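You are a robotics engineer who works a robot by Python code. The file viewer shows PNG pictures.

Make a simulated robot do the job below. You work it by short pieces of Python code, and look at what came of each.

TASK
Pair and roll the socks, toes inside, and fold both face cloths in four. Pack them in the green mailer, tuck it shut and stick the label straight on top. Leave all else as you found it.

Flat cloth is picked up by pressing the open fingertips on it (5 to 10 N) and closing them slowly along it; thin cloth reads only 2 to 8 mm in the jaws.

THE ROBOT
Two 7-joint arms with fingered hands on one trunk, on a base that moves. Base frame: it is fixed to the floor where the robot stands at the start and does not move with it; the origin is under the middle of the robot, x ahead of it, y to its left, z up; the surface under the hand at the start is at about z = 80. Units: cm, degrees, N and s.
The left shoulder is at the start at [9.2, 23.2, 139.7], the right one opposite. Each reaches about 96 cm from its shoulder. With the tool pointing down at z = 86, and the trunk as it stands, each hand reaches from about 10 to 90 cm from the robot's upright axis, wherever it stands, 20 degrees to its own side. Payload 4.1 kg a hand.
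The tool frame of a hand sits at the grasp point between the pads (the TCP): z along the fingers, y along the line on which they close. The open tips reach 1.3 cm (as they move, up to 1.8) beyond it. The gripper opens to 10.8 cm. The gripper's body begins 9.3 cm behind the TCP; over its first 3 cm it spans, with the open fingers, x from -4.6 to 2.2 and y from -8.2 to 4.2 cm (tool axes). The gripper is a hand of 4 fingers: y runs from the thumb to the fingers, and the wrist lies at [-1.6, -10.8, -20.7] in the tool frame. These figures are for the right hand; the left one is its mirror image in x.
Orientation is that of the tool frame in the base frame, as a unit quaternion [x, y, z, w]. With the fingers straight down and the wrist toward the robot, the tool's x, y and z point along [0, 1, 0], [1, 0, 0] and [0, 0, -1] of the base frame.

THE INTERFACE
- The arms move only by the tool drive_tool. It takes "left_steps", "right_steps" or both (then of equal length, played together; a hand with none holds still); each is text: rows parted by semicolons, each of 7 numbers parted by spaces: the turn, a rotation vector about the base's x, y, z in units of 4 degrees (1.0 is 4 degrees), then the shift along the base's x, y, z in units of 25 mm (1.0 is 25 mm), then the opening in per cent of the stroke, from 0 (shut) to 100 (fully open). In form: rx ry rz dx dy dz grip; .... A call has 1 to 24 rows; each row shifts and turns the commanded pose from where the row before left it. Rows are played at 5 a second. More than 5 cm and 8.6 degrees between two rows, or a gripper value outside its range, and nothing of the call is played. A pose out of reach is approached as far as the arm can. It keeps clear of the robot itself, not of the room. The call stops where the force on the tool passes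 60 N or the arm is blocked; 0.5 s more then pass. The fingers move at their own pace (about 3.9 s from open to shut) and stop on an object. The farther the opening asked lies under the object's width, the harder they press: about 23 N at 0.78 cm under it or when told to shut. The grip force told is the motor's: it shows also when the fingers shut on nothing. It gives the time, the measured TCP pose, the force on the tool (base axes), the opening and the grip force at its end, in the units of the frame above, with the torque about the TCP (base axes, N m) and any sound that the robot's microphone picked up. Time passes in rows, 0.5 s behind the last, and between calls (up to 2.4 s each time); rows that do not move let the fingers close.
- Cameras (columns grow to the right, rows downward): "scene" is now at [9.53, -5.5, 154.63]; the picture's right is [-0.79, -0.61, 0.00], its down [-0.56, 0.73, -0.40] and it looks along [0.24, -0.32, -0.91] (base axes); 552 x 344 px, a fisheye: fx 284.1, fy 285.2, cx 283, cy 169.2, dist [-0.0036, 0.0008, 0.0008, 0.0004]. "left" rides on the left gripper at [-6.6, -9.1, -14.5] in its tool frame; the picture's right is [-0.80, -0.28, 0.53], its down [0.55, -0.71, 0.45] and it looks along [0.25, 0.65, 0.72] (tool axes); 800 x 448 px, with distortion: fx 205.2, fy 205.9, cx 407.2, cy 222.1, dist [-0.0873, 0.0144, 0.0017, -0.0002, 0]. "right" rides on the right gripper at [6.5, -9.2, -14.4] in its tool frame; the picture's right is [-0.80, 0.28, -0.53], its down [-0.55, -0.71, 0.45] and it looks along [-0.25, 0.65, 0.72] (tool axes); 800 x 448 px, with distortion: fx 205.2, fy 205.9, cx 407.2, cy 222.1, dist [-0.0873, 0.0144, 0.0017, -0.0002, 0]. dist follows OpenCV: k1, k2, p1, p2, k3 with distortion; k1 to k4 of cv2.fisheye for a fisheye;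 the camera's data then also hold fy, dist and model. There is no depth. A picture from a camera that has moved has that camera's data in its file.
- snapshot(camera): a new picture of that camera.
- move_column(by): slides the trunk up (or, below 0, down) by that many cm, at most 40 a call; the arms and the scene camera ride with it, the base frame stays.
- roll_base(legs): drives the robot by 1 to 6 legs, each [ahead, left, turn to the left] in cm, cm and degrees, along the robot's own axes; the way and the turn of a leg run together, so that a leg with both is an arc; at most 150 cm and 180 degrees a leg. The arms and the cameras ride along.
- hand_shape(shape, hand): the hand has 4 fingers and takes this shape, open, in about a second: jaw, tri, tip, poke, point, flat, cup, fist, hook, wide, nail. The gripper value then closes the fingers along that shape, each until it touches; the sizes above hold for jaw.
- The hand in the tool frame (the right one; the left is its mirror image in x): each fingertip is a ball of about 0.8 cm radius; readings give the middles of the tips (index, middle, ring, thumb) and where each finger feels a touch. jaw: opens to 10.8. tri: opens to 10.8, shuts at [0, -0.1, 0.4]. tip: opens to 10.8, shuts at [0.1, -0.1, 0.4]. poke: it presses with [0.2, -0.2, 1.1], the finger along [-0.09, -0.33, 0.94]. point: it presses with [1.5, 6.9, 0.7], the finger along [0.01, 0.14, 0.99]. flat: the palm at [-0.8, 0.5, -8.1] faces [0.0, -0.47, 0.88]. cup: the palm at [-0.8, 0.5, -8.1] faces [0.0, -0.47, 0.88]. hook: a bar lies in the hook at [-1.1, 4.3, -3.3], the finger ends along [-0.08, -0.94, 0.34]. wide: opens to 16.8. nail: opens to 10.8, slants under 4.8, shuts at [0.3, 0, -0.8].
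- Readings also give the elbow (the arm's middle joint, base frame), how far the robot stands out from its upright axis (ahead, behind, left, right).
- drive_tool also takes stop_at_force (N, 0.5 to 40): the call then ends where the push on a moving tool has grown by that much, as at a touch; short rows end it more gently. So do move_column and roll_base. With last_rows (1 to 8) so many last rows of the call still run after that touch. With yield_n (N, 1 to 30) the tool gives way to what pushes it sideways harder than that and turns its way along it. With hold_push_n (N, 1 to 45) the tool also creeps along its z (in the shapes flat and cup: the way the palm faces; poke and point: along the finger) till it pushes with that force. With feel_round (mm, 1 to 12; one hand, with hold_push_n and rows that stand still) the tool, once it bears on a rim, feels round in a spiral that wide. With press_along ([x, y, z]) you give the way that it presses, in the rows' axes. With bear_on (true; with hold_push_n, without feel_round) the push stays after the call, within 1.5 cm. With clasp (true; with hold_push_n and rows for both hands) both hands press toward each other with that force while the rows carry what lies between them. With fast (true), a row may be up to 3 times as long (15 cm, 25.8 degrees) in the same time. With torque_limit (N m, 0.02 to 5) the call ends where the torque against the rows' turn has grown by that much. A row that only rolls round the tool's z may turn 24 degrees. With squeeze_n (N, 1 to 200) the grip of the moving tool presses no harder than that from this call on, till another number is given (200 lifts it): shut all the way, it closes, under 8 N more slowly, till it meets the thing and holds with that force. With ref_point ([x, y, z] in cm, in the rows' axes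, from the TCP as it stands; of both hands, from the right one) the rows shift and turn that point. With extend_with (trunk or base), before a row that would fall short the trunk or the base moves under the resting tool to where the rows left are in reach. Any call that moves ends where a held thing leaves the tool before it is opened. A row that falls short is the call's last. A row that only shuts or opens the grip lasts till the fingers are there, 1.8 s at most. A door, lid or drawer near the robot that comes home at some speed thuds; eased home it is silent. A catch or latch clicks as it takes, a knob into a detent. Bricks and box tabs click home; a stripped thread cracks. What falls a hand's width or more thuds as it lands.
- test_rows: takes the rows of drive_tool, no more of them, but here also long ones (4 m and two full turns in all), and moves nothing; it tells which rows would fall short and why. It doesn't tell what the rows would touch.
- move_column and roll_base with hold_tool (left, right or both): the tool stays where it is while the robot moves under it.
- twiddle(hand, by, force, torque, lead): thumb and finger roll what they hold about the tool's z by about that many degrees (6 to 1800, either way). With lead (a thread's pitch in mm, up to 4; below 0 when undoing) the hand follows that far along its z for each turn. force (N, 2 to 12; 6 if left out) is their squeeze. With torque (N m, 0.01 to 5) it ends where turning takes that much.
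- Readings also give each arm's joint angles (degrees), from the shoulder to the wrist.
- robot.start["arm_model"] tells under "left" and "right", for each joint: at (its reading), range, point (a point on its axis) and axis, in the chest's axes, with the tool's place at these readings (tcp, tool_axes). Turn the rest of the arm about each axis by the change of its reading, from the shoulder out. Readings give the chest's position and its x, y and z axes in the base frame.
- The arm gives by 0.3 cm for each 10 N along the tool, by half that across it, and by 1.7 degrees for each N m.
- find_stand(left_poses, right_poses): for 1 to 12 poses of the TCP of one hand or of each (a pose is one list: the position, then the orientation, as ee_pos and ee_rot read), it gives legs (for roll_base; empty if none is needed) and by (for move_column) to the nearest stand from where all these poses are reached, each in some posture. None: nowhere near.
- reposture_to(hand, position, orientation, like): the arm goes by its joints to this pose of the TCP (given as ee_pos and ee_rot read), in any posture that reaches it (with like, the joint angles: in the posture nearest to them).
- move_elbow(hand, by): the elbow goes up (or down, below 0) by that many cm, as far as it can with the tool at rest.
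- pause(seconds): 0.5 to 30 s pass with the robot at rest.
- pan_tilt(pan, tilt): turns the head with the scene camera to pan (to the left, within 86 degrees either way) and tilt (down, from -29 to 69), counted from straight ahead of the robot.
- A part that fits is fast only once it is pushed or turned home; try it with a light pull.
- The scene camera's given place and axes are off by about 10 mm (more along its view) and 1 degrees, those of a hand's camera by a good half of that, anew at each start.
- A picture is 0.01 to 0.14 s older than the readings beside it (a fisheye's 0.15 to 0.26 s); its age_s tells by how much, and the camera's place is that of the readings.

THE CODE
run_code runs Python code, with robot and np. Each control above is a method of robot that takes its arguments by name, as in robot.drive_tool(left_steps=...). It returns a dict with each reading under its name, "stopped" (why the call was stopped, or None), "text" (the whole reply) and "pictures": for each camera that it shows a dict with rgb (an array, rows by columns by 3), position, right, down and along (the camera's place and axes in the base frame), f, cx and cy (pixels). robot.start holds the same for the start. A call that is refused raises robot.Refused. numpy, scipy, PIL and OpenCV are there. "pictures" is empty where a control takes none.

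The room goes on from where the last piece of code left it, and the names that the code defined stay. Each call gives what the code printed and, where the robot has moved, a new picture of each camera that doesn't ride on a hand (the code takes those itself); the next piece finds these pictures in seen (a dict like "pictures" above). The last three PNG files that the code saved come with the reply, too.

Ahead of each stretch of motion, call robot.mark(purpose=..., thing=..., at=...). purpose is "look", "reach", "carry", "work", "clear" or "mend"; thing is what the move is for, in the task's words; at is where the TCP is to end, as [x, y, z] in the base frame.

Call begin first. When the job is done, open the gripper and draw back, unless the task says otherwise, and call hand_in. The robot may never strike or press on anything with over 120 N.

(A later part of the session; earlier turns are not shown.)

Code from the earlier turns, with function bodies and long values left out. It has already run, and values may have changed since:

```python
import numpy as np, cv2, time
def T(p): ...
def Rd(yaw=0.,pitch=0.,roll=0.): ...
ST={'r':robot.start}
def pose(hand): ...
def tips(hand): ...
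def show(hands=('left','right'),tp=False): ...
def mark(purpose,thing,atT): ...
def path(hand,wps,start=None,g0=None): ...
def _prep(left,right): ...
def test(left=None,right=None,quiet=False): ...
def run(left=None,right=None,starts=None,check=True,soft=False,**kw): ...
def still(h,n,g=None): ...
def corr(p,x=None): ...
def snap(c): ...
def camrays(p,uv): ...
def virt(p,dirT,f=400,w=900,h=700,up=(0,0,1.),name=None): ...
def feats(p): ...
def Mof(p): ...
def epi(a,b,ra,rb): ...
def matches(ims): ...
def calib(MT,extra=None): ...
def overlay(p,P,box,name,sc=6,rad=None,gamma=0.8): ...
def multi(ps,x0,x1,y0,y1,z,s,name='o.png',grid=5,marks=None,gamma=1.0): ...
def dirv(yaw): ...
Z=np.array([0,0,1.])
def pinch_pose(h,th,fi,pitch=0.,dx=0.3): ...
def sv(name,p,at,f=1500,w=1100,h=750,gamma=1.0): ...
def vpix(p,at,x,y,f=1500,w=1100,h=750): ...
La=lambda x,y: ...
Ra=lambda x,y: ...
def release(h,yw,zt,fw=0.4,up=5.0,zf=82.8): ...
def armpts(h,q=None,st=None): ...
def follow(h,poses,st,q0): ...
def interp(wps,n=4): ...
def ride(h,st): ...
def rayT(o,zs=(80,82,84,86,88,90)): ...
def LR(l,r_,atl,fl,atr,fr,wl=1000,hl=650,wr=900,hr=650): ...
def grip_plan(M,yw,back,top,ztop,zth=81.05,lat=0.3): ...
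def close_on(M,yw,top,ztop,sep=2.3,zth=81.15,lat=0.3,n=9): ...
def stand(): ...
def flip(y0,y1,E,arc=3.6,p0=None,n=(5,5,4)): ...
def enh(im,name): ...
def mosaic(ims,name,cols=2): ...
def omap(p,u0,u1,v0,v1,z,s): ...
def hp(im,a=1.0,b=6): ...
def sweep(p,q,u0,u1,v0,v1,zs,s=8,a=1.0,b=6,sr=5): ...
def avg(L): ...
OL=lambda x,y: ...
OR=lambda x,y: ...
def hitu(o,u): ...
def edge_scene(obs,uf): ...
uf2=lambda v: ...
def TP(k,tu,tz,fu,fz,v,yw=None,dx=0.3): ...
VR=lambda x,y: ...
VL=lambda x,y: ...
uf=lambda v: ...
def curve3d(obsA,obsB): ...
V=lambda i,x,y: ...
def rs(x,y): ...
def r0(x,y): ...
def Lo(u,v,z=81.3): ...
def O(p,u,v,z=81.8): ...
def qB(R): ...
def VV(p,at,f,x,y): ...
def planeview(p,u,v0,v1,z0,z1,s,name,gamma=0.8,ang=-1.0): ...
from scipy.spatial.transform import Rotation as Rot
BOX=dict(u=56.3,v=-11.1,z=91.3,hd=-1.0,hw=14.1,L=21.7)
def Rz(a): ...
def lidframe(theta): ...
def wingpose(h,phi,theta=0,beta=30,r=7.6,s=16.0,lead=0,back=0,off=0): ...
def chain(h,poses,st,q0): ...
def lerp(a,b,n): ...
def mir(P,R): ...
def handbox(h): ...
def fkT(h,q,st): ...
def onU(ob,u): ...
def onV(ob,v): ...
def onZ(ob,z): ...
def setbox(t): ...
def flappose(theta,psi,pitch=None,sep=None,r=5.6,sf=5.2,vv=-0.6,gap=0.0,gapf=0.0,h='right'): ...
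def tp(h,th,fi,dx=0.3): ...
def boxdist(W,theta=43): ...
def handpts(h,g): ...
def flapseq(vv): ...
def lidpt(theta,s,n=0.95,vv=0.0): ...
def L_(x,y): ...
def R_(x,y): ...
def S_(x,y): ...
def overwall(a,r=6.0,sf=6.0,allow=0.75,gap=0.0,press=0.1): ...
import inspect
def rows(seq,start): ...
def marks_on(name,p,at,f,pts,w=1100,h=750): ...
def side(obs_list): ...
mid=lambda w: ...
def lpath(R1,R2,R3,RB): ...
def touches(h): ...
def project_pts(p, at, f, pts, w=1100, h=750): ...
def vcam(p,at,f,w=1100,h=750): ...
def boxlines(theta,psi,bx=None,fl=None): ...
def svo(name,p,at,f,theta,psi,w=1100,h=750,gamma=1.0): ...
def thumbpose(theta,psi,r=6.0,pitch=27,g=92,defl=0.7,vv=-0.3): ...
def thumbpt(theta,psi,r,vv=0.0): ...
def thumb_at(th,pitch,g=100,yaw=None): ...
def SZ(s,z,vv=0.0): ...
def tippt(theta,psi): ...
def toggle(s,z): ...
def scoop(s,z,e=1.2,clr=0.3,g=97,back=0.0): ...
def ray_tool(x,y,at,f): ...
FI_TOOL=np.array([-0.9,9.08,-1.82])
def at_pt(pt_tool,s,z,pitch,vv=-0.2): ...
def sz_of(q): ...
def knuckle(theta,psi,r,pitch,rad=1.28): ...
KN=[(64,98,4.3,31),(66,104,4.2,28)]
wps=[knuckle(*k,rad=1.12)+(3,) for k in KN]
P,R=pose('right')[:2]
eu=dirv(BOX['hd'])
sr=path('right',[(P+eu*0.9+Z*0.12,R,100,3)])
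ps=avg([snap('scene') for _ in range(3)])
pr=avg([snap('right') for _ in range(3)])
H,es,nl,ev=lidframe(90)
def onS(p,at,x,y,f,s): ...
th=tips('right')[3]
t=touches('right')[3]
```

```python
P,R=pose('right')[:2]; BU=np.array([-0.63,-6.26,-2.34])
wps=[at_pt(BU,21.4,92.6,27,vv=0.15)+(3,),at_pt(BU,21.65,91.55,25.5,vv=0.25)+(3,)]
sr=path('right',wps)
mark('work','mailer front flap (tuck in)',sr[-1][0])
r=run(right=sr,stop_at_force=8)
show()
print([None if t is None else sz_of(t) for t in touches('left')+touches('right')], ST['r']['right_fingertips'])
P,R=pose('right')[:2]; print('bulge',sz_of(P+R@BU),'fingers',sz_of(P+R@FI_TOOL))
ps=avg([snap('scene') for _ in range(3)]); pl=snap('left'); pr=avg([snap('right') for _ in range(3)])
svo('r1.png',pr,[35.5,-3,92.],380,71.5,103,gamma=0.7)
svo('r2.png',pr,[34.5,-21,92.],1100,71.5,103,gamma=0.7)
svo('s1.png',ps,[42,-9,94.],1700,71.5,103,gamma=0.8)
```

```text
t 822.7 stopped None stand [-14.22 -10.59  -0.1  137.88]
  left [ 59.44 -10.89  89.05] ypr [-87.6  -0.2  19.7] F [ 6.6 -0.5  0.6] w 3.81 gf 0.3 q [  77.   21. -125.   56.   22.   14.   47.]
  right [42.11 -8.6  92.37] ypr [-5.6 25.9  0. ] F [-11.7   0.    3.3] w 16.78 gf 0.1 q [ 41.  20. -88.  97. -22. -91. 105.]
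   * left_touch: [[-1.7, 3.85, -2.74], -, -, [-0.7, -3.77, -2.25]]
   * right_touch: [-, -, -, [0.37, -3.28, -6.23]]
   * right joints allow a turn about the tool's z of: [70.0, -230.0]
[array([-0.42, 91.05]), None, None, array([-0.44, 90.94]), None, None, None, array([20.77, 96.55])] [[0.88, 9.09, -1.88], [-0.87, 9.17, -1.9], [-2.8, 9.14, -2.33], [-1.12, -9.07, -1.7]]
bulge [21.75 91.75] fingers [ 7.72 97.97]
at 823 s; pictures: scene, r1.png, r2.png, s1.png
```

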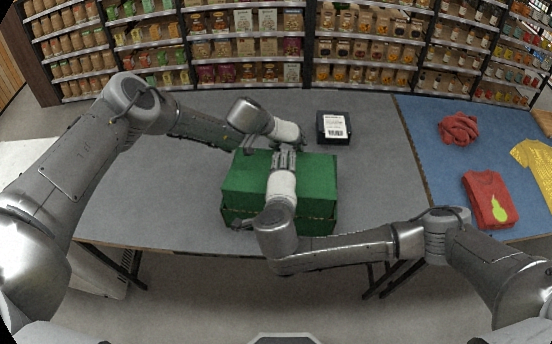

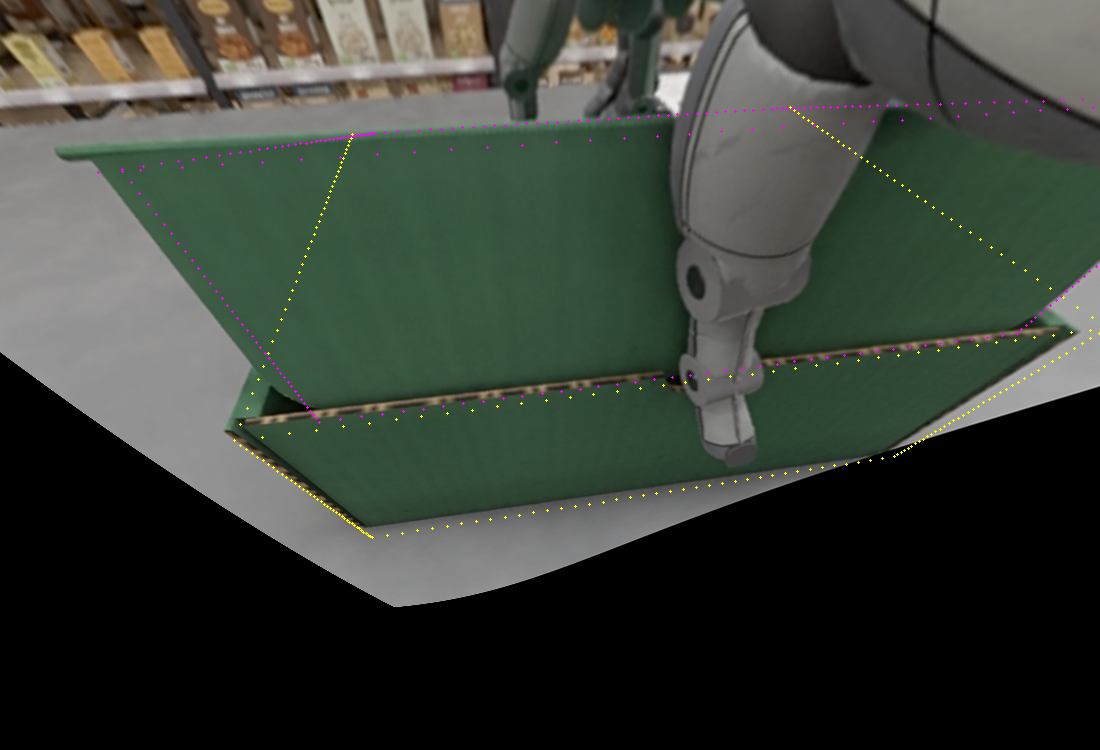

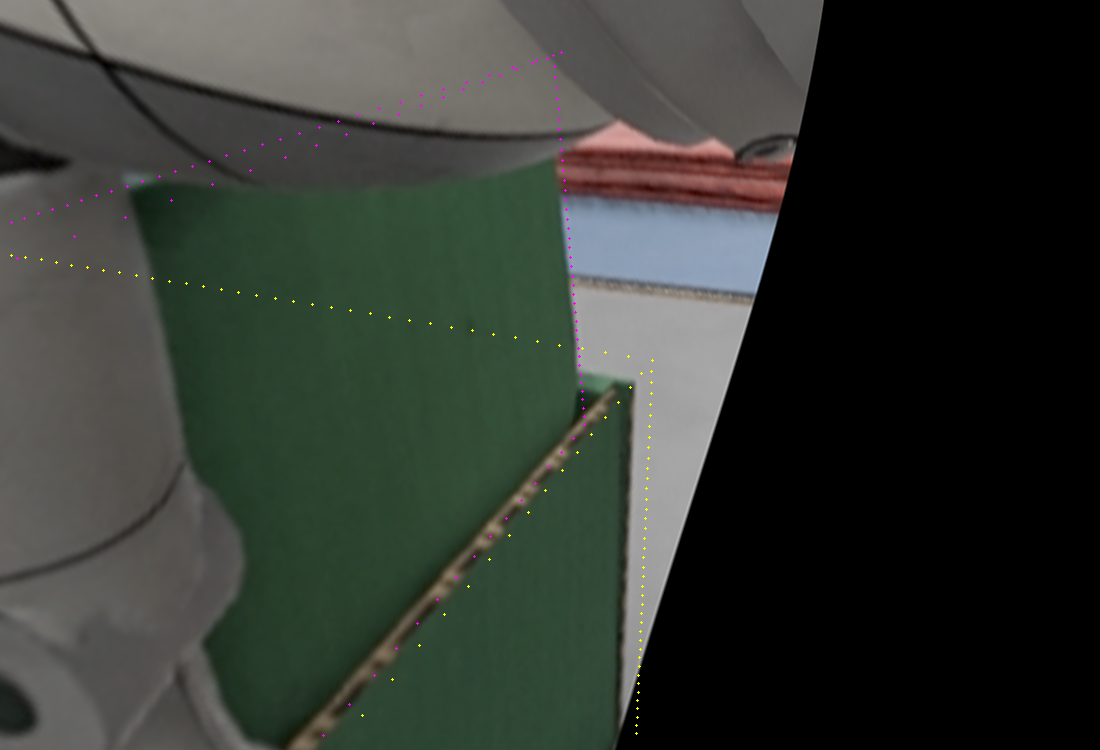

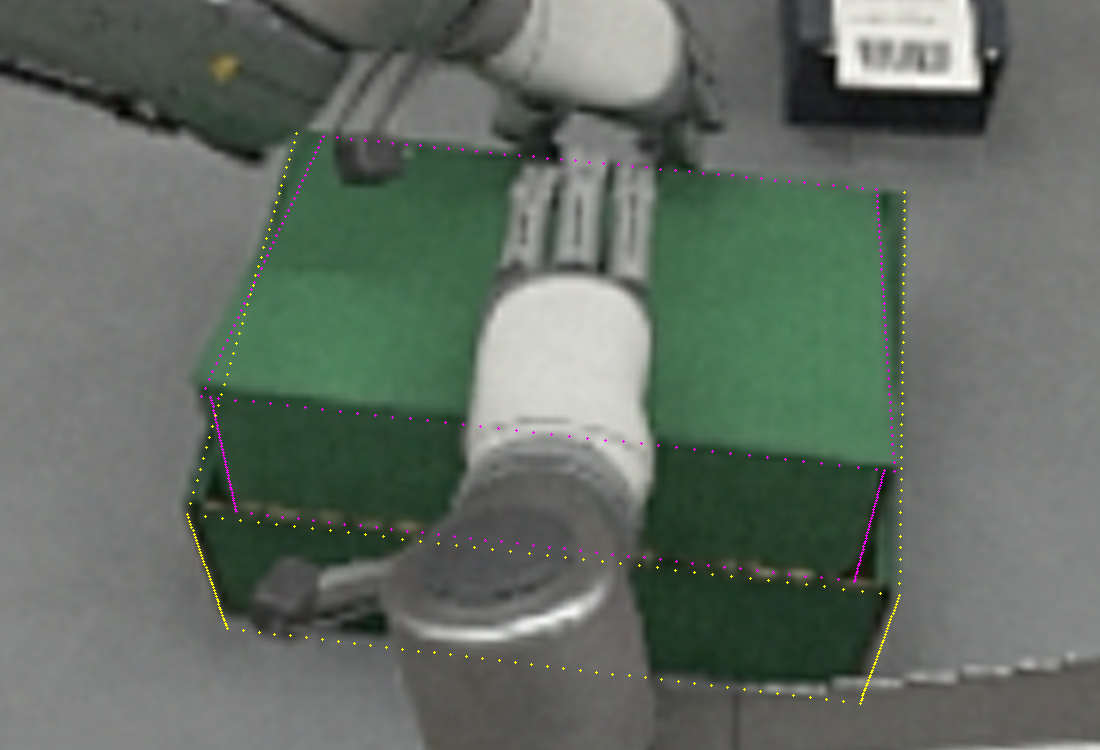

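```python
K2=np.array([0.37,-3.28,-6.23])
def fing_on(theta,s,pitch,n=0.95,vv=-0.3):
    R=Rd(BOX['hd'],pitch,0); return lidpt(theta,s,n,vv)-R@np.array([-0.9,9.15,-1.88]),R,100
P,R=pose('right')[:2]; vvK=((P+R@K2)-lidframe(90)[0])@lidframe(90)[3]; print(vvK)
wps=[at_pt(K2,20.95,96.1,21.5,vv=vvK)+(2,),at_pt(K2,21.2,95.3,18,vv=vvK)+(2,),at_pt(K2,22.8,95.5,18,vv=vvK)+(2,),fing_on(74,16.5,15,n=1.7)+(4,)]
for w in wps: print(w[0].round(2),'bulge',sz_of(w[0]+w[1]@BU),'fing',sz_of(w[0]+w[1]@FI_TOOL))
sr=path('right',wps); print(test(right=sr))
mark('work','mailer front flap (tuck in)',sr[-1][0])
r=run(right=sr,stop_at_force=16)
show()
print([None if t is None else sz_of(t) for t in touches('left')+touches('right')])
ps=avg([snap('scene') for _ in range(3)]); pl=snap('left'); pr=avg([snap('right') for _ in range(3)])
svo('r1.png',pr,[35.5,-6,91.],600,74,100,gamma=0.7)
svo('s1.png',ps,[42,-9,94.],1700,74,100,gamma=0.8)
```

```text
1.217823187068057
[41.6  -8.56 91.51] bulge [22.3  91.39] fing [ 7.83 96.53]
[41.06 -8.5  90.39] bulge [22.83 90.68] fing [ 8.08 94.93]
[39.47 -8.34 90.59] bulge [24.43 90.88] fing [ 9.68 95.13]
[33.48 -7.99 93.2 ] bulge [30.4  93.84] fing [15.44 97.31]
TEST(10 of 10 rows): every row is in reach
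True
t 827.5 stopped None stand [-14.14 -10.56  -0.1  137.89]
  left [ 59.28 -10.91  89.03] ypr [-87.6  -0.2  19.7] F [0.9 0.2 0.5] w 3.78 gf 0.3 q [  77.   22. -125.   57.   21.   13.   47.]
  right [33.7  -8.05 93.05] ypr [-6.  14.6 -0.1] F [-0.3  0.3 -1.3] w 16.78 gf 0.1 q [  36.   19.  -87.  110.  -15. -101.  100.]
   * left_touch: [[-1.8, 3.82, -2.7], -, -, [-0.8, -3.75, -2.31]]
   * right joints allow a turn about the tool's z of: [40.0, -220.0]
[array([-0.18, 90.96]), None, None, array([-0.17, 90.95])]
at 828 s; pictures: scene, r1.png, s1.png
```

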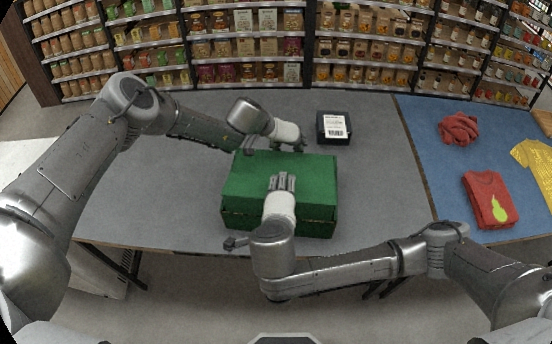

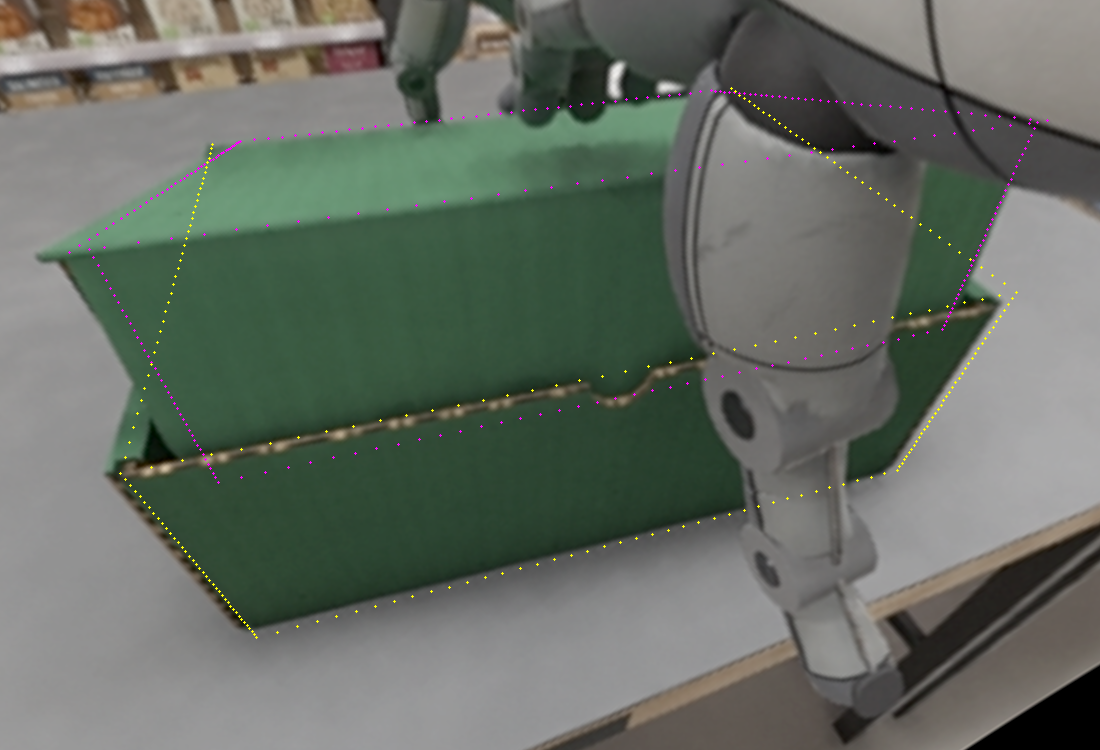

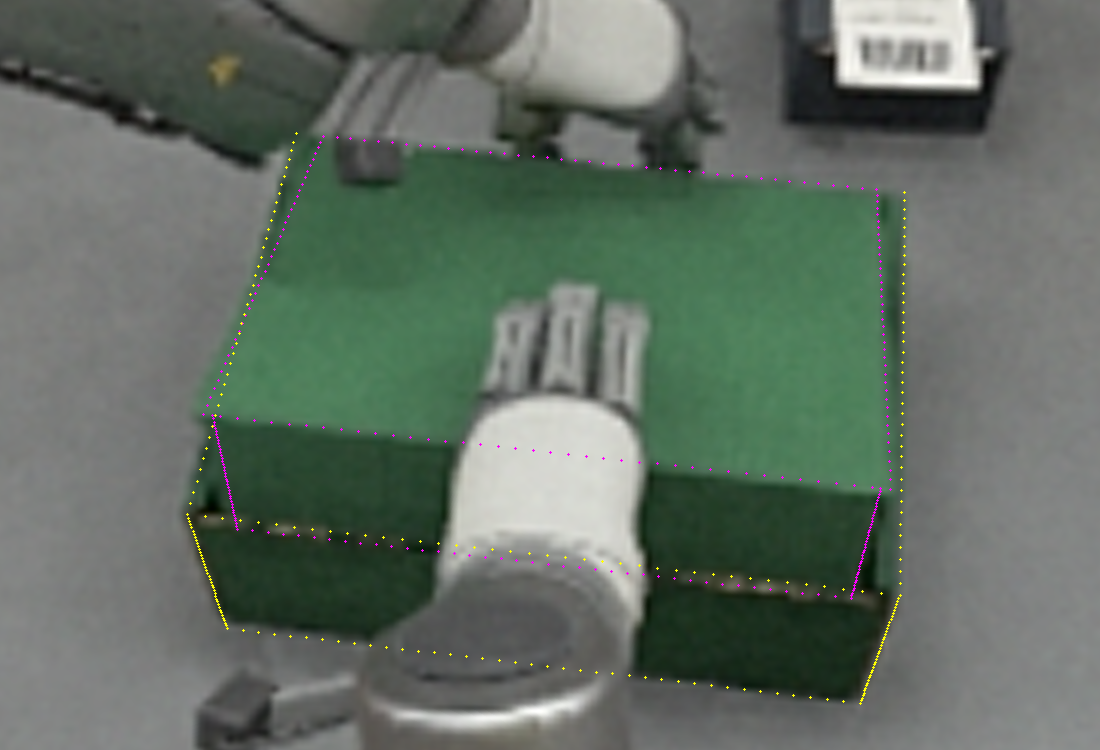

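```python
wps=[fing_on(75,16.5,14.5)+(2,),fing_on(82,16.5,13)+(4,),fing_on(87,16.5,12)+(3,),fing_on(90,16.5,12)+(3,)]
sr=path('right',wps); sr+=[sr[-1]]*2; print(test(right=sr))
mark('work','mailer lid (press shut)',sr[-1][0])
r=run(right=sr,stop_at_force=16)
show(); print([l for l in r['text'].split('\n') if 'sound' in l.lower() or 'click' in l.lower()])
print([None if t is None else sz_of(t) for t in touches('left')+touches('right')],[sz_of(t) for t in tips('right')])
ps=avg([snap('scene') for _ in range(3)]); pl=snap('left'); pr=avg([snap('right') for _ in range(3)])
svo('r1.png',pr,[35.5,-6,91.],600,90,92,gamma=0.7)
sv('s1.png',ps,np.array([42,-9,91.]),f=1700,gamma=0.8)
sv('l1.png',pl,np.array([50,-18,91.]),f=450,gamma=0.8)
```

```text
TEST(14 of 14 rows): every row is in reach
True
t 831.4 stopped None stand [-14.17 -10.57  -0.1  137.84]
  left [ 59.27 -10.93  89.01] ypr [-87.6  -0.2  19.6] F [-0.2 -0.3  0.2] w 3.76 gf 0.9 q [  77.   22. -125.   57.   21.   13.   47.]
  right [32.16 -7.77 88.36] ypr [-5.6 12.3  0. ] F [-2.6 -1.6  1.8] w 16.78 gf 0.2 q [ 34.  18. -89. 105. -16. -96. 102.]
   * left_mean force: [-0.4, -0.19, 0.28]
   * left_touch: [-, -, -, [-0.86, -3.83, -2.23]]
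   * right_mean force: [-1.81, 0.95, 1.08]
   * right_touch: [-, [-1.05, 9.2, -1.19], -, -]
   * right joints allow a turn about the tool's z of: [50.0, -220.0]
[]
[None, None, None, array([-0.12, 90.83]), None, array([16.34, 91.47]), None, None] [array([16.64, 92.22]), array([16.53, 92.14]), array([16.64, 92.58]), array([34.19, 87.99])]
at 831 s; pictures: scene, r1.png, s1.png, l1.png
```

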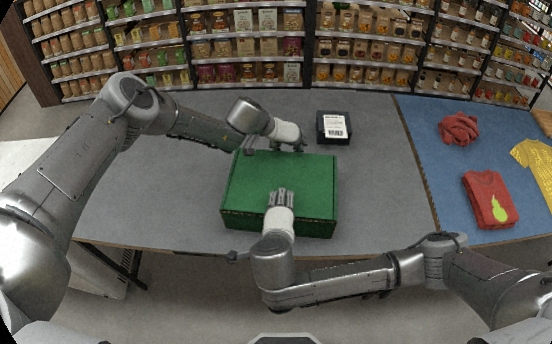

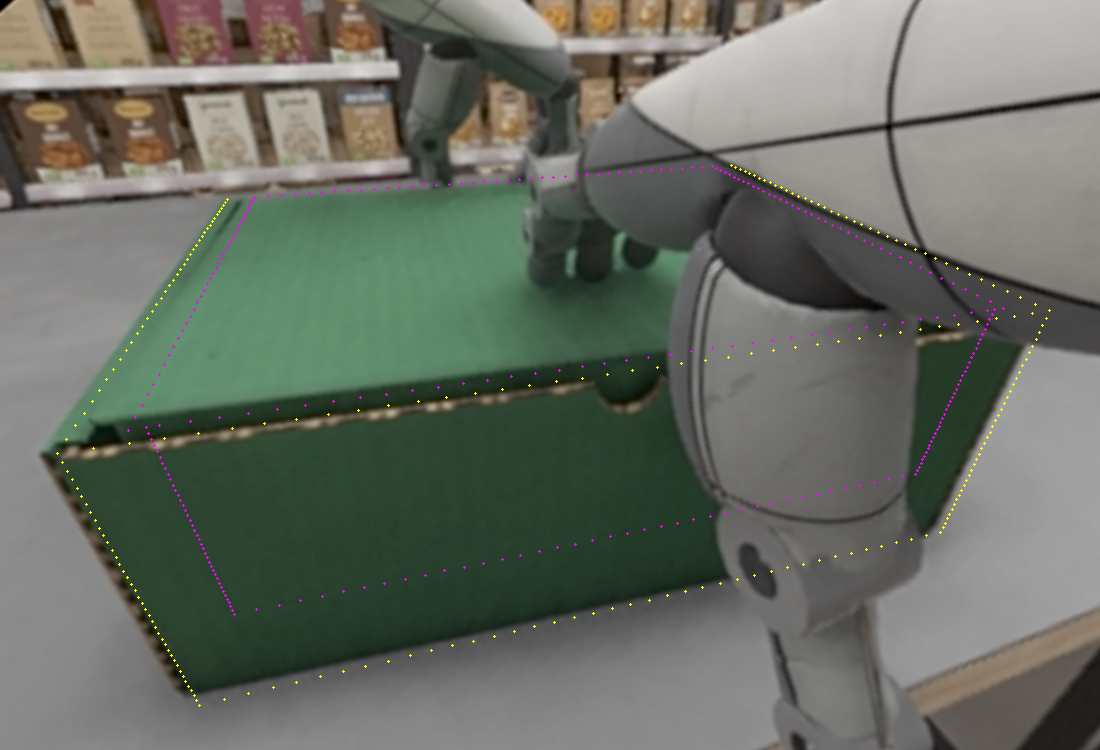

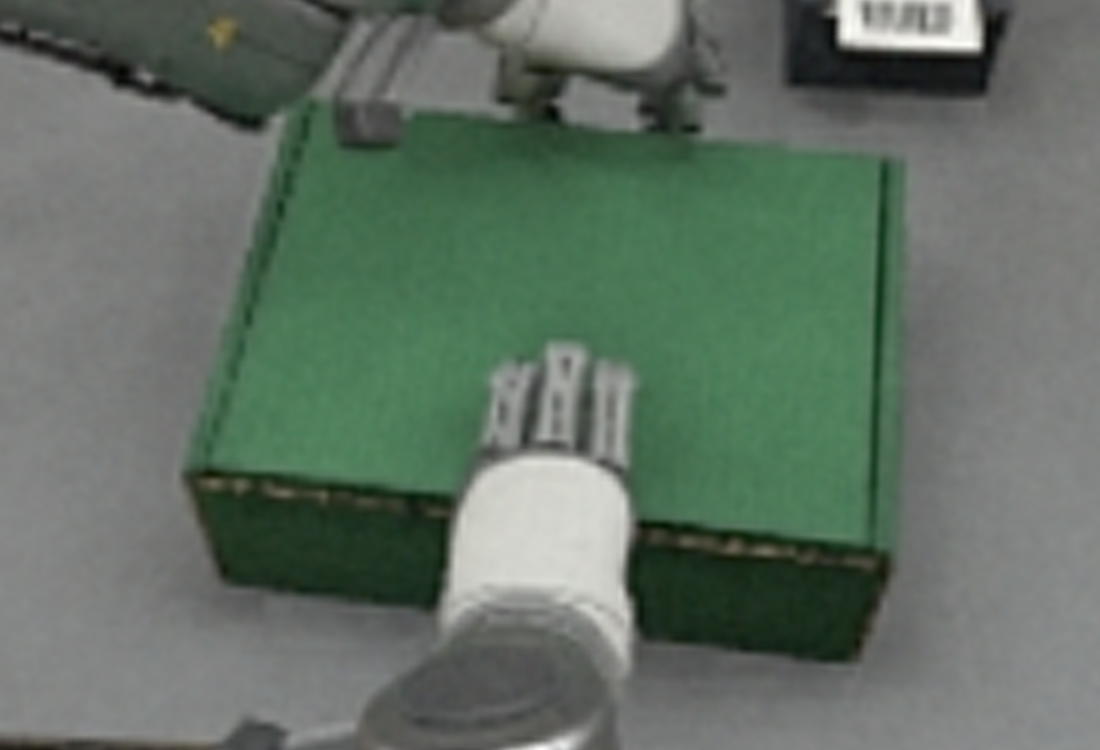

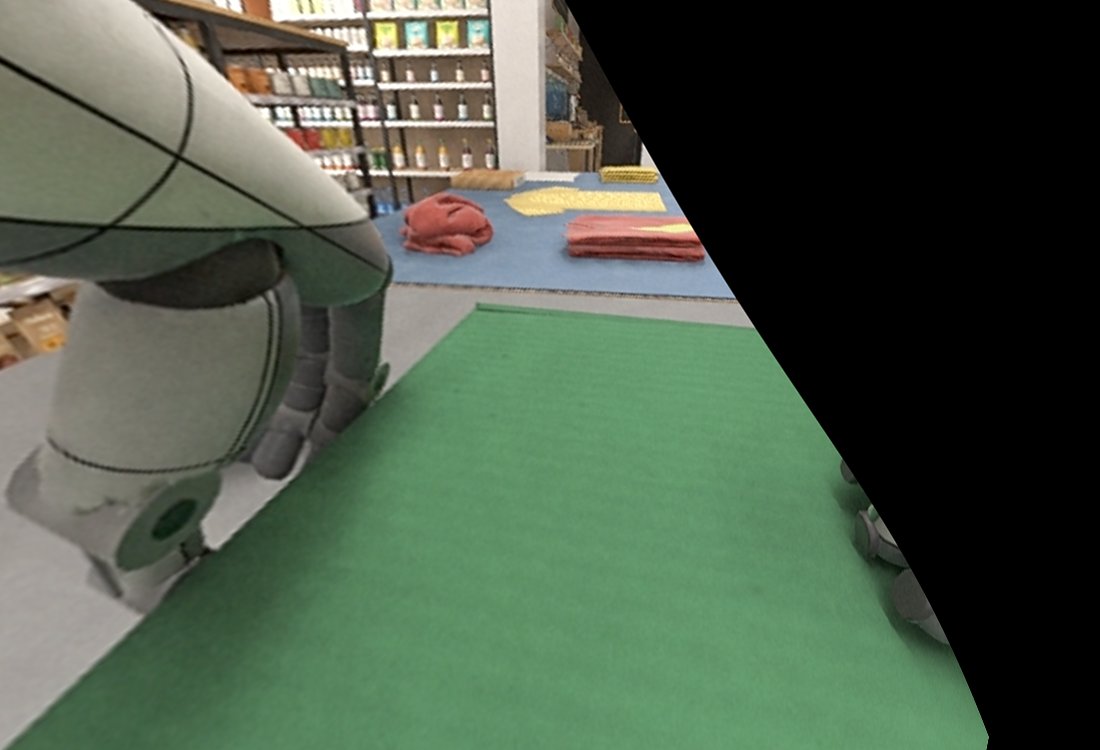

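```python
P,R=pose('right')[:2]
sr=path('right',[(P-Z*0.75,R,100,4)]); sr+=[sr[-1]]*2
mark('work','mailer lid (press shut)',sr[-1][0])
r=run(right=sr,stop_at_force=10)
show(); print([l for l in r['text'].split('\n') if 'sound' in l.lower() or 'click' in l.lower()])
print([None if t is None else sz_of(t) for t in touches('left')+touches('right')],[sz_of(t) for t in tips('right')])
ps=avg([snap('scene') for _ in range(3)]); pl=snap('left'); pr=avg([snap('right') for _ in range(3)])
sv('r1.png',pr,np.array([35.5,-3,91.]),f=800,gamma=0.7)
sv('s1.png',ps,np.array([42,-9,91.]),f=1700,gamma=0.8)
sv('l1.png',pl,np.array([50,-22,91.]),f=900,gamma=0.8)
```

```text
t 832.9 stopped None stand [-14.16 -10.56  -0.1  137.92]
  left [ 59.27 -10.93  89.01] ypr [-87.6  -0.2  19.6] F [-0.3 -0.3  0.1] w 3.76 gf 0.2 q [  77.   22. -125.   57.   21.   13.   46.]
  right [32.19 -7.79 87.62] ypr [-5.5 12.2  0. ] F [-1.3 -1.3  1.8] w 16.78 gf 0.0 q [ 34.  18. -90. 104. -16. -96. 103.]
   * left_mean force: [-0.41, -0.23, 0.21]
   * left_touch: [-, -, -, [-0.77, -3.75, -2.32]]
   * right_mean force: [-1.71, -0.75, 2.16]
   * right_touch: [[0.89, 8.99, -1.15], [-1.1, 9.43, -1.21], -, -]
   * right joints allow a turn about the tool's z of: [50.0, -220.0]
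[]
[None, None, None, array([-0.19, 90.95]), array([16.52, 90.65]), array([16.09, 90.8 ]), None, None] [array([16.53, 91.35]), array([16.51, 91.4 ]), array([16.61, 91.84]), array([34.16, 87.25])]
at 833 s; pictures: scene, r1.png, s1.png, l1.png
```

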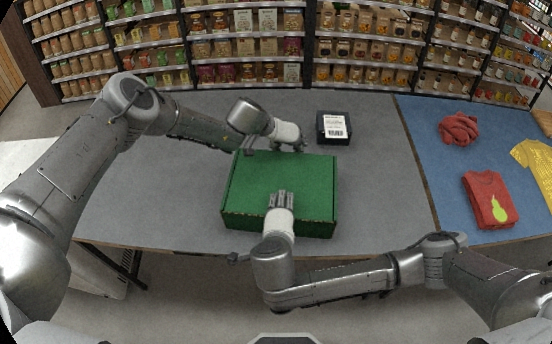

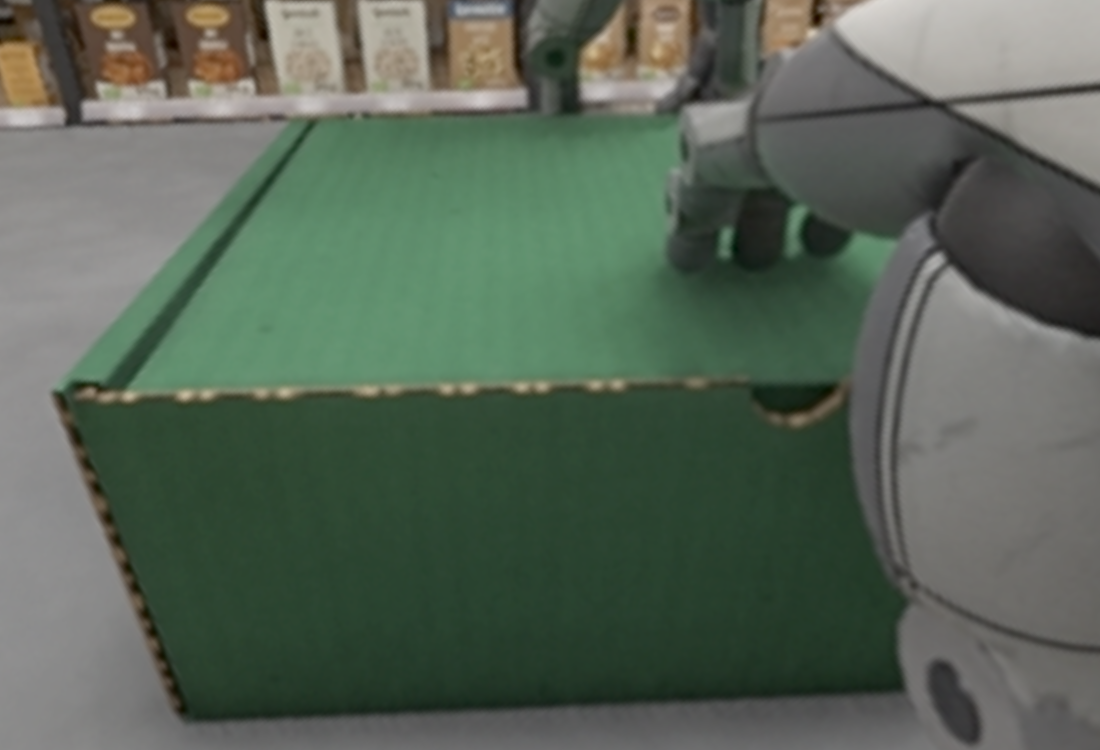

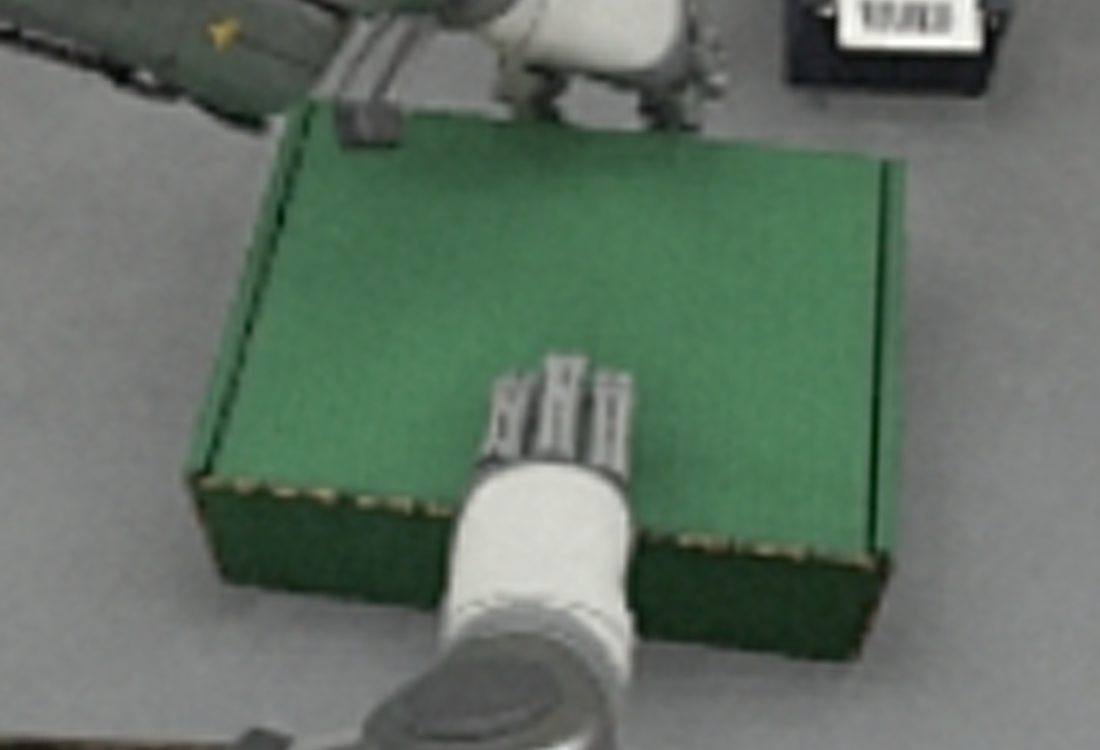

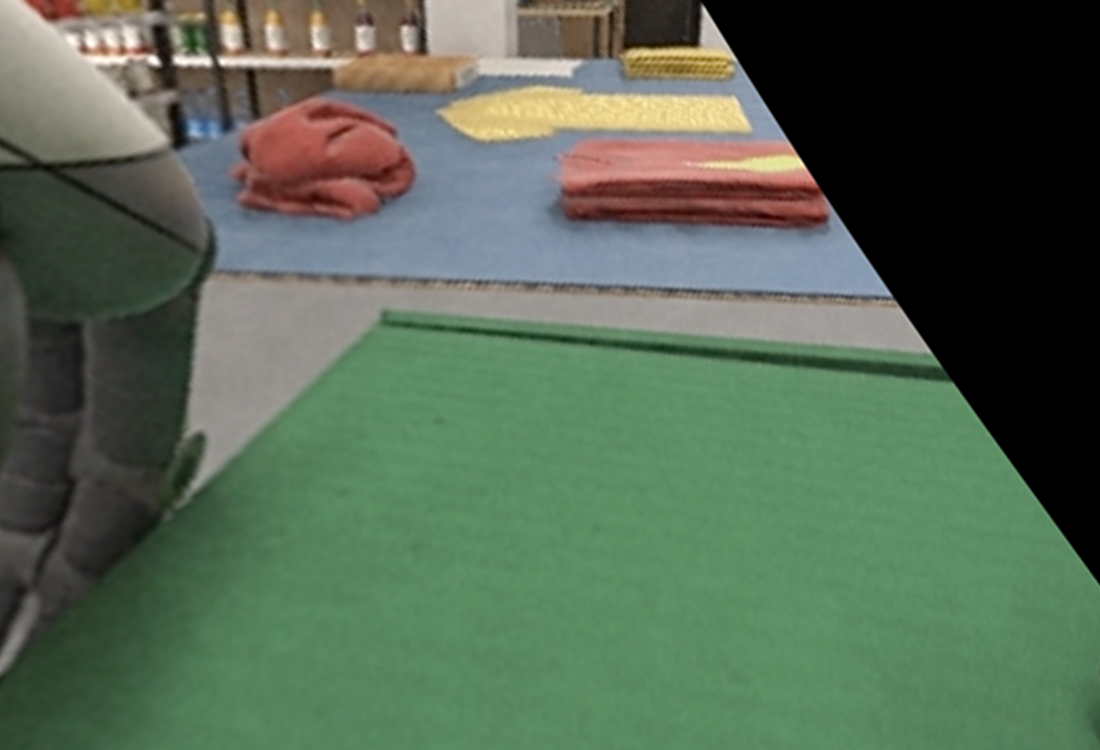

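```python
st=stand(); q0=np.array(ST['r']['right_joint angles'])
def hull(P,R):
    pts={'cam':(6.5,-9.2,-14.4),'wrist':(-1.6,-10.8,-20.7),'thbase1':(2.2,-8.2,-9.3),'thbase2':(2.2,-8.2,-12.3),'thmid':(0,-5.5,-4.5)}
    return {k:(P+R@np.array(v)).round(1).tolist() for k,v in pts.items()}
for rl in (15,22,30):
  for pt in (50,58):
    R=Rd(-1.5,pt,rl); P=np.array([67.4,-28.5,87.5])
    p0,R0_=pose('right')[:2]
    seq=path('right',[(np.array([36,-12,99.]),Rd(-5,22,5),60,4),(np.array([56,-31,98.]),Rd(-1.5,pt-8,rl),40,8),(P,R,30,5)])
    res=chain('right',[(a,b) for a,b,c in seq],st,q0)
    print(rl,pt,res[-1][0].round(0),round(max(x[1] for x in res),2),hull(P,R))
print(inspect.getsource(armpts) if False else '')
print([np.round(SZ(s,91,v),1) for s in (-0.3,22.5) for v in (15.6,-15.6)])
```

```text
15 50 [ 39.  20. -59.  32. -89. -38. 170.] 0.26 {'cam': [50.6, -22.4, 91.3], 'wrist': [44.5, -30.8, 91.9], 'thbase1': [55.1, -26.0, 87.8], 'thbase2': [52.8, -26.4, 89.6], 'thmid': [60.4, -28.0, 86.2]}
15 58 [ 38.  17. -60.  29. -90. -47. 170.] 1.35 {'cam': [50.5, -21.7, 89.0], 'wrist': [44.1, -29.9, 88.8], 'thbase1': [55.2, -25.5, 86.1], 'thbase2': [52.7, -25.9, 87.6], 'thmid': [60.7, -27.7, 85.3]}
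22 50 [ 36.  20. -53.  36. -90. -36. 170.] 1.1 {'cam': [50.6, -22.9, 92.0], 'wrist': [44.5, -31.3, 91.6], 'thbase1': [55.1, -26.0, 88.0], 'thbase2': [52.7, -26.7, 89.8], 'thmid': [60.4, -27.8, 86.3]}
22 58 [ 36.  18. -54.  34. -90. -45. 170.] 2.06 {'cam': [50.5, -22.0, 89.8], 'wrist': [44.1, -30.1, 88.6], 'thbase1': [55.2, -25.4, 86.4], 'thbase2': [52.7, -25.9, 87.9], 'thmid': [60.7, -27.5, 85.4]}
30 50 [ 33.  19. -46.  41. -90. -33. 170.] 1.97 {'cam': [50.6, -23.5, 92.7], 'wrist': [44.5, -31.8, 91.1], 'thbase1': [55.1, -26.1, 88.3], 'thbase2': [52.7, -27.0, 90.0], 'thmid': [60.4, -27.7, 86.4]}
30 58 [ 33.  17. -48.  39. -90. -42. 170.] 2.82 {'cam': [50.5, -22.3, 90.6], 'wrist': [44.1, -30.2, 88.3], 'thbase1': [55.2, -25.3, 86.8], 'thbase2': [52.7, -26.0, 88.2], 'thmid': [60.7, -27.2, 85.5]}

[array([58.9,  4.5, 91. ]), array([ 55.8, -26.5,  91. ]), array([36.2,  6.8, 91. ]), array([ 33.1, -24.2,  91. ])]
at 833 s; pictures: none, as the robot has not moved
```

```python
def Rl(yaw,pitch,phi): return Rd(yaw,pitch,0)@Rot.from_euler('y',phi,degrees=True).as_matrix()
print(Rl(0,55,22)[:,2].round(2),Rl(0,55,22)[:,0].round(2))
Pp=np.array([67.4,-28.5,87.5])
for phi in (15,22,28): print(phi,hull(Pp,Rl(-1.5,55,phi)))
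p0,R0_=pose('right')[:2]
for du in (0,8,12):
  for dz in (0,-10,-18):
    st2=(st[0]+du,st[1],st[2],st[3]+dz)
    Rp=Rl(-1.5,55,24); Rq=Rl(-5.7,50,24)
    s0=np.array([34+du,-10,99.+0])
    seq=path('right',[(s0,Rd(-5,15,0),60,3),(np.array([56,-31,98.]),Rl(-1.5,45,20),40,8),(Pp,Rp,30,5),(Pp+[2.5,0,8],Rp,0,3),(np.array([48,-11,101.]),Rq,0,6),(np.array([41.3,-10.5,93]),Rq,0,4),(np.array([36,-11,95.]),Rq,0,3)])
    res=chain('right',[(a,b) for a,b,c in seq],st2,q0)
    print(du,dz,'pick',res[15][0].round(0).astype(int),'place',res[28][0].round(0).astype(int),'end',res[-1][0].round(0).astype(int),round(max(x[1] for x in res[3:]),2))
```

```text
[ 0.76  0.37 -0.53] [-0.31  0.93  0.21]
15 {'cam': [49.4, -25.5, 88.9], 'wrist': [45.0, -34.8, 89.9], 'thbase1': [54.9, -28.5, 86.3], 'thbase2': [52.5, -29.2, 87.9], 'thmid': [60.7, -29.5, 85.5]}
22 {'cam': [49.2, -27.4, 89.0], 'wrist': [45.7, -37.2, 89.3], 'thbase1': [54.9, -29.6, 86.2], 'thbase2': [52.6, -30.7, 87.8], 'thmid': [60.8, -30.0, 85.4]}
28 {'cam': [49.2, -29.0, 89.0], 'wrist': [46.6, -39.1, 88.7], 'thbase1': [55.1, -30.6, 86.1], 'thbase2': [52.9, -32.0, 87.6], 'thmid': [60.9, -30.4, 85.3]}
0 0 pick [ 40  29 -69  45 -90 -38 170] place [ 19  26 -71  87 -76 -55 130] end [ 14  29 -72  96 -77 -59 124] 4.08
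0 -10 pick [ 27   5  -2  52 -28  20  48] place [-12 -10 -28 103 -59 -11  60] end [-19  -6 -34 112 -59 -15  60] 0.0
0 -18 pick [ 25  13 -14  77  15  -3  18] place [-11 -17 -31 119 -28 -27  21] end [-19 -15 -38 127 -31 -29  20] 0.0
8 0 pick [ 35  35 -73  56 -90 -45 170] place [ 13  28 -76  95 -79 -62 127] end [  9  30 -78 102 -82 -65 122] 2.16
8 -10 pick [ 13   4  -4  70 -39  16  59] place [-19   2 -37 110 -82 -17  89] end [-26   4 -41 118 -84 -18  87] 0.0
8 -18 pick [ 13  12 -14  93   9  -8  20] place [-25 -14 -41 126 -35 -23  24] end [-34 -11 -48 134 -39 -23  23] 0.0
12 0 pick [ 33  38 -76  61 -90 -49 170] place [ 11  29 -79  97 -81 -66 126] end [  7  31 -82 104 -84 -69 121] 1.45
12 -10 pick [  7   4  -5  77 -45  15  63] place [-19  10 -44 114 -87 -26  97] end [-26  13 -48 121 -91 -27  96] 0.0
12 -18 pick [  8  12 -15 100   6 -10  22] place [-33 -12 -45 129 -40 -20  25] end [-42  -9 -51 136 -44 -18  25] 0.0
at 833 s; pictures: none, as the robot has not moved
```

```python
for dz in (-8,-12,-15):
    st2=(st[0],st[1],st[2],st[3]+dz)
    Rp=Rl(-1.5,55,26); Rq=Rl(-5.7,50,26)
    seq=path('right',[(np.array([34,-10,99.]),Rd(-5,15,0),60,3),(np.array([56,-31,98.]),Rl(-1.5,45,20),40,8),(Pp,Rp,30,5),(Pp+[2.5,0,8],Rp,0,3),(np.array([48,-11,101.]),Rq,0,6),(np.array([41.3,-10.5,93]),Rq,0,4),(np.array([36,-11,95.]),Rq,0,3)])
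    res=chain('right',[(a,b) for a,b,c in seq],st2,q0)
    for i in (10,15,28): print(dz,i,res[i][0].round(0).astype(int),np.round(np.array(armpts('right',res[i][0],st2)),0).astype(int).tolist())
```

```text
Traceback (most recent call last):
  File "code288", line 7, in <module>
    for i in (10,15,28): print(dz,i,res[i][0].round(0).astype(int),np.round(np.array(armpts('right',res[i][0],st2)),0).astype(int).tolist())
                                                                            ~~~~~~~~^^^^^^^^^^^^^^^^^^^^^^^^^^^^^^^
ValueError: setting an array element with a sequence. The requested array has an inhomogeneous shape after 1 dimensions. The detected shape was (2,) + inhomogeneous part.
at 833 s; pictures: none, as the robot has not moved
```

```python
for dz in (-8,-12,-15):
    st2=(st[0],st[1],st[2],st[3]+dz)
    res=chain('right',[(a,b) for a,b,c in seq],st2,q0)
    for i in (10,15,28):
        o=armpts('right',res[i][0],st2)
        print(dz,i,res[i][0].round(0).astype(int),np.round(np.array(o[0]),0).astype(int).tolist())
```

```text
-8 10 [ 17  39 -36  96 -40 -22  98] [[-8, -27, 130], [-7, -34, 130], [-4, -41, 122], [6, -56, 102], [16, -52, 99], [35, -39, 104], [40, -38, 103]]
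-8 15 [ 29   2   6  43 -38  29  52] [[-8, -27, 130], [-7, -34, 130], [-1, -34, 120], [14, -34, 98], [24, -34, 92], [46, -38, 89], [51, -37, 89]]
-8 28 [-13 -10 -24  99 -70  -4  72] [[-8, -27, 130], [-8, -34, 130], [-10, -32, 119], [-13, -26, 93], [-3, -22, 90], [20, -19, 96], [25, -18, 96]]
-12 10 [ 15  31 -26 105 -14 -27  62] [[-8, -27, 126], [-7, -34, 126], [-4, -40, 117], [5, -52, 94], [15, -47, 94], [35, -39, 104], [40, -38, 103]]
-12 15 [ 26  10 -12  58 -14  15  44] [[-8, -27, 126], [-7, -34, 126], [-2, -36, 116], [13, -39, 94], [23, -38, 89], [46, -38, 89], [51, -37, 89]]
-12 28 [-11  -8 -30 108 -46 -15  50] [[-8, -27, 126], [-8, -34, 126], [-10, -33, 115], [-12, -27, 88], [-2, -22, 88], [20, -19, 96], [25, -18, 96]]
-15 10 [ 15  24 -19 111  -1 -34  43] [[-8, -27, 123], [-7, -34, 123], [-4, -39, 113], [6, -49, 90], [16, -44, 92], [35, -39, 104], [40, -38, 103]]
-15 15 [ 26  14 -17  68   3   7  33] [[-8, -27, 123], [-7, -34, 123], [-2, -37, 113], [13, -41, 91], [23, -39, 88], [46, -38, 89], [51, -37, 89]]
-15 28 [-11 -11 -31 114 -35 -21  35] [[-8, -27, 123], [-8, -34, 123], [-10, -32, 112], [-11, -26, 86], [-1, -21, 86], [20, -19, 96], [25, -18, 96]]
at 833 s; pictures: none, as the robot has not moved
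```

```python
P,R=pose('right')[:2]; pL,RL=pose('left')[:2]
sr=path('right',[(P+Z*2.5,R,100,2),(np.array([36.,-12.,100.]),Rd(-5,18,0),100,5)])
sl=path('left',[(pL+np.array([1.0,0,2.5]),RL,35,2),(np.array([59.,-7.,97.5]),Rd(-88,-4,24),30,2),(np.array([56.,0.,102.]),Rd(-88,-8,28),25,3)])
print(test(left=sl,right=sr))
mark('clear','mailer',sr[-1][0])
r=run(left=sl,right=sr)
show()
ps=avg([snap('scene') for _ in range(4)]); pl=avg([snap('left') for _ in range(3)]); pr=avg([snap('right') for _ in range(3)])
sv('r1.png',pr,np.array([37.5,-5,91.]),f=520,gamma=0.7)
sv('s1.png',ps,np.array([48,-12,91.]),f=1500,gamma=0.8)
sv('l1.png',pl,np.array([62,-22,89.]),f=700,gamma=0.8)
```

```text
TEST(7 of 7 rows): every row is in reach
True
t 835.3 stopped None stand [-14.17 -10.51  -0.1  137.86]
  left [ 55.88   0.15 101.97] ypr [-88.   -7.8  28.2] F [-1.5 -1.4  0.1] w 2.75 gf 0.1 q [  91.   46. -126.   94.   11.   -6.   49.]
  right [ 35.99 -11.95  99.94] ypr [-5.  18.   0.3] F [-1.3  0.1 -0.9] w 16.77 gf 0.1 q [  40.   26.  -84.  121.  -14. -104.   96.]
   * left joints allow a turn about the tool's z of: [290.0, -110.0]
   * right joints allow a turn about the tool's z of: [50.0, -140.0]
at 835 s; pictures: scene, r1.png, s1.png, l1.png
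```

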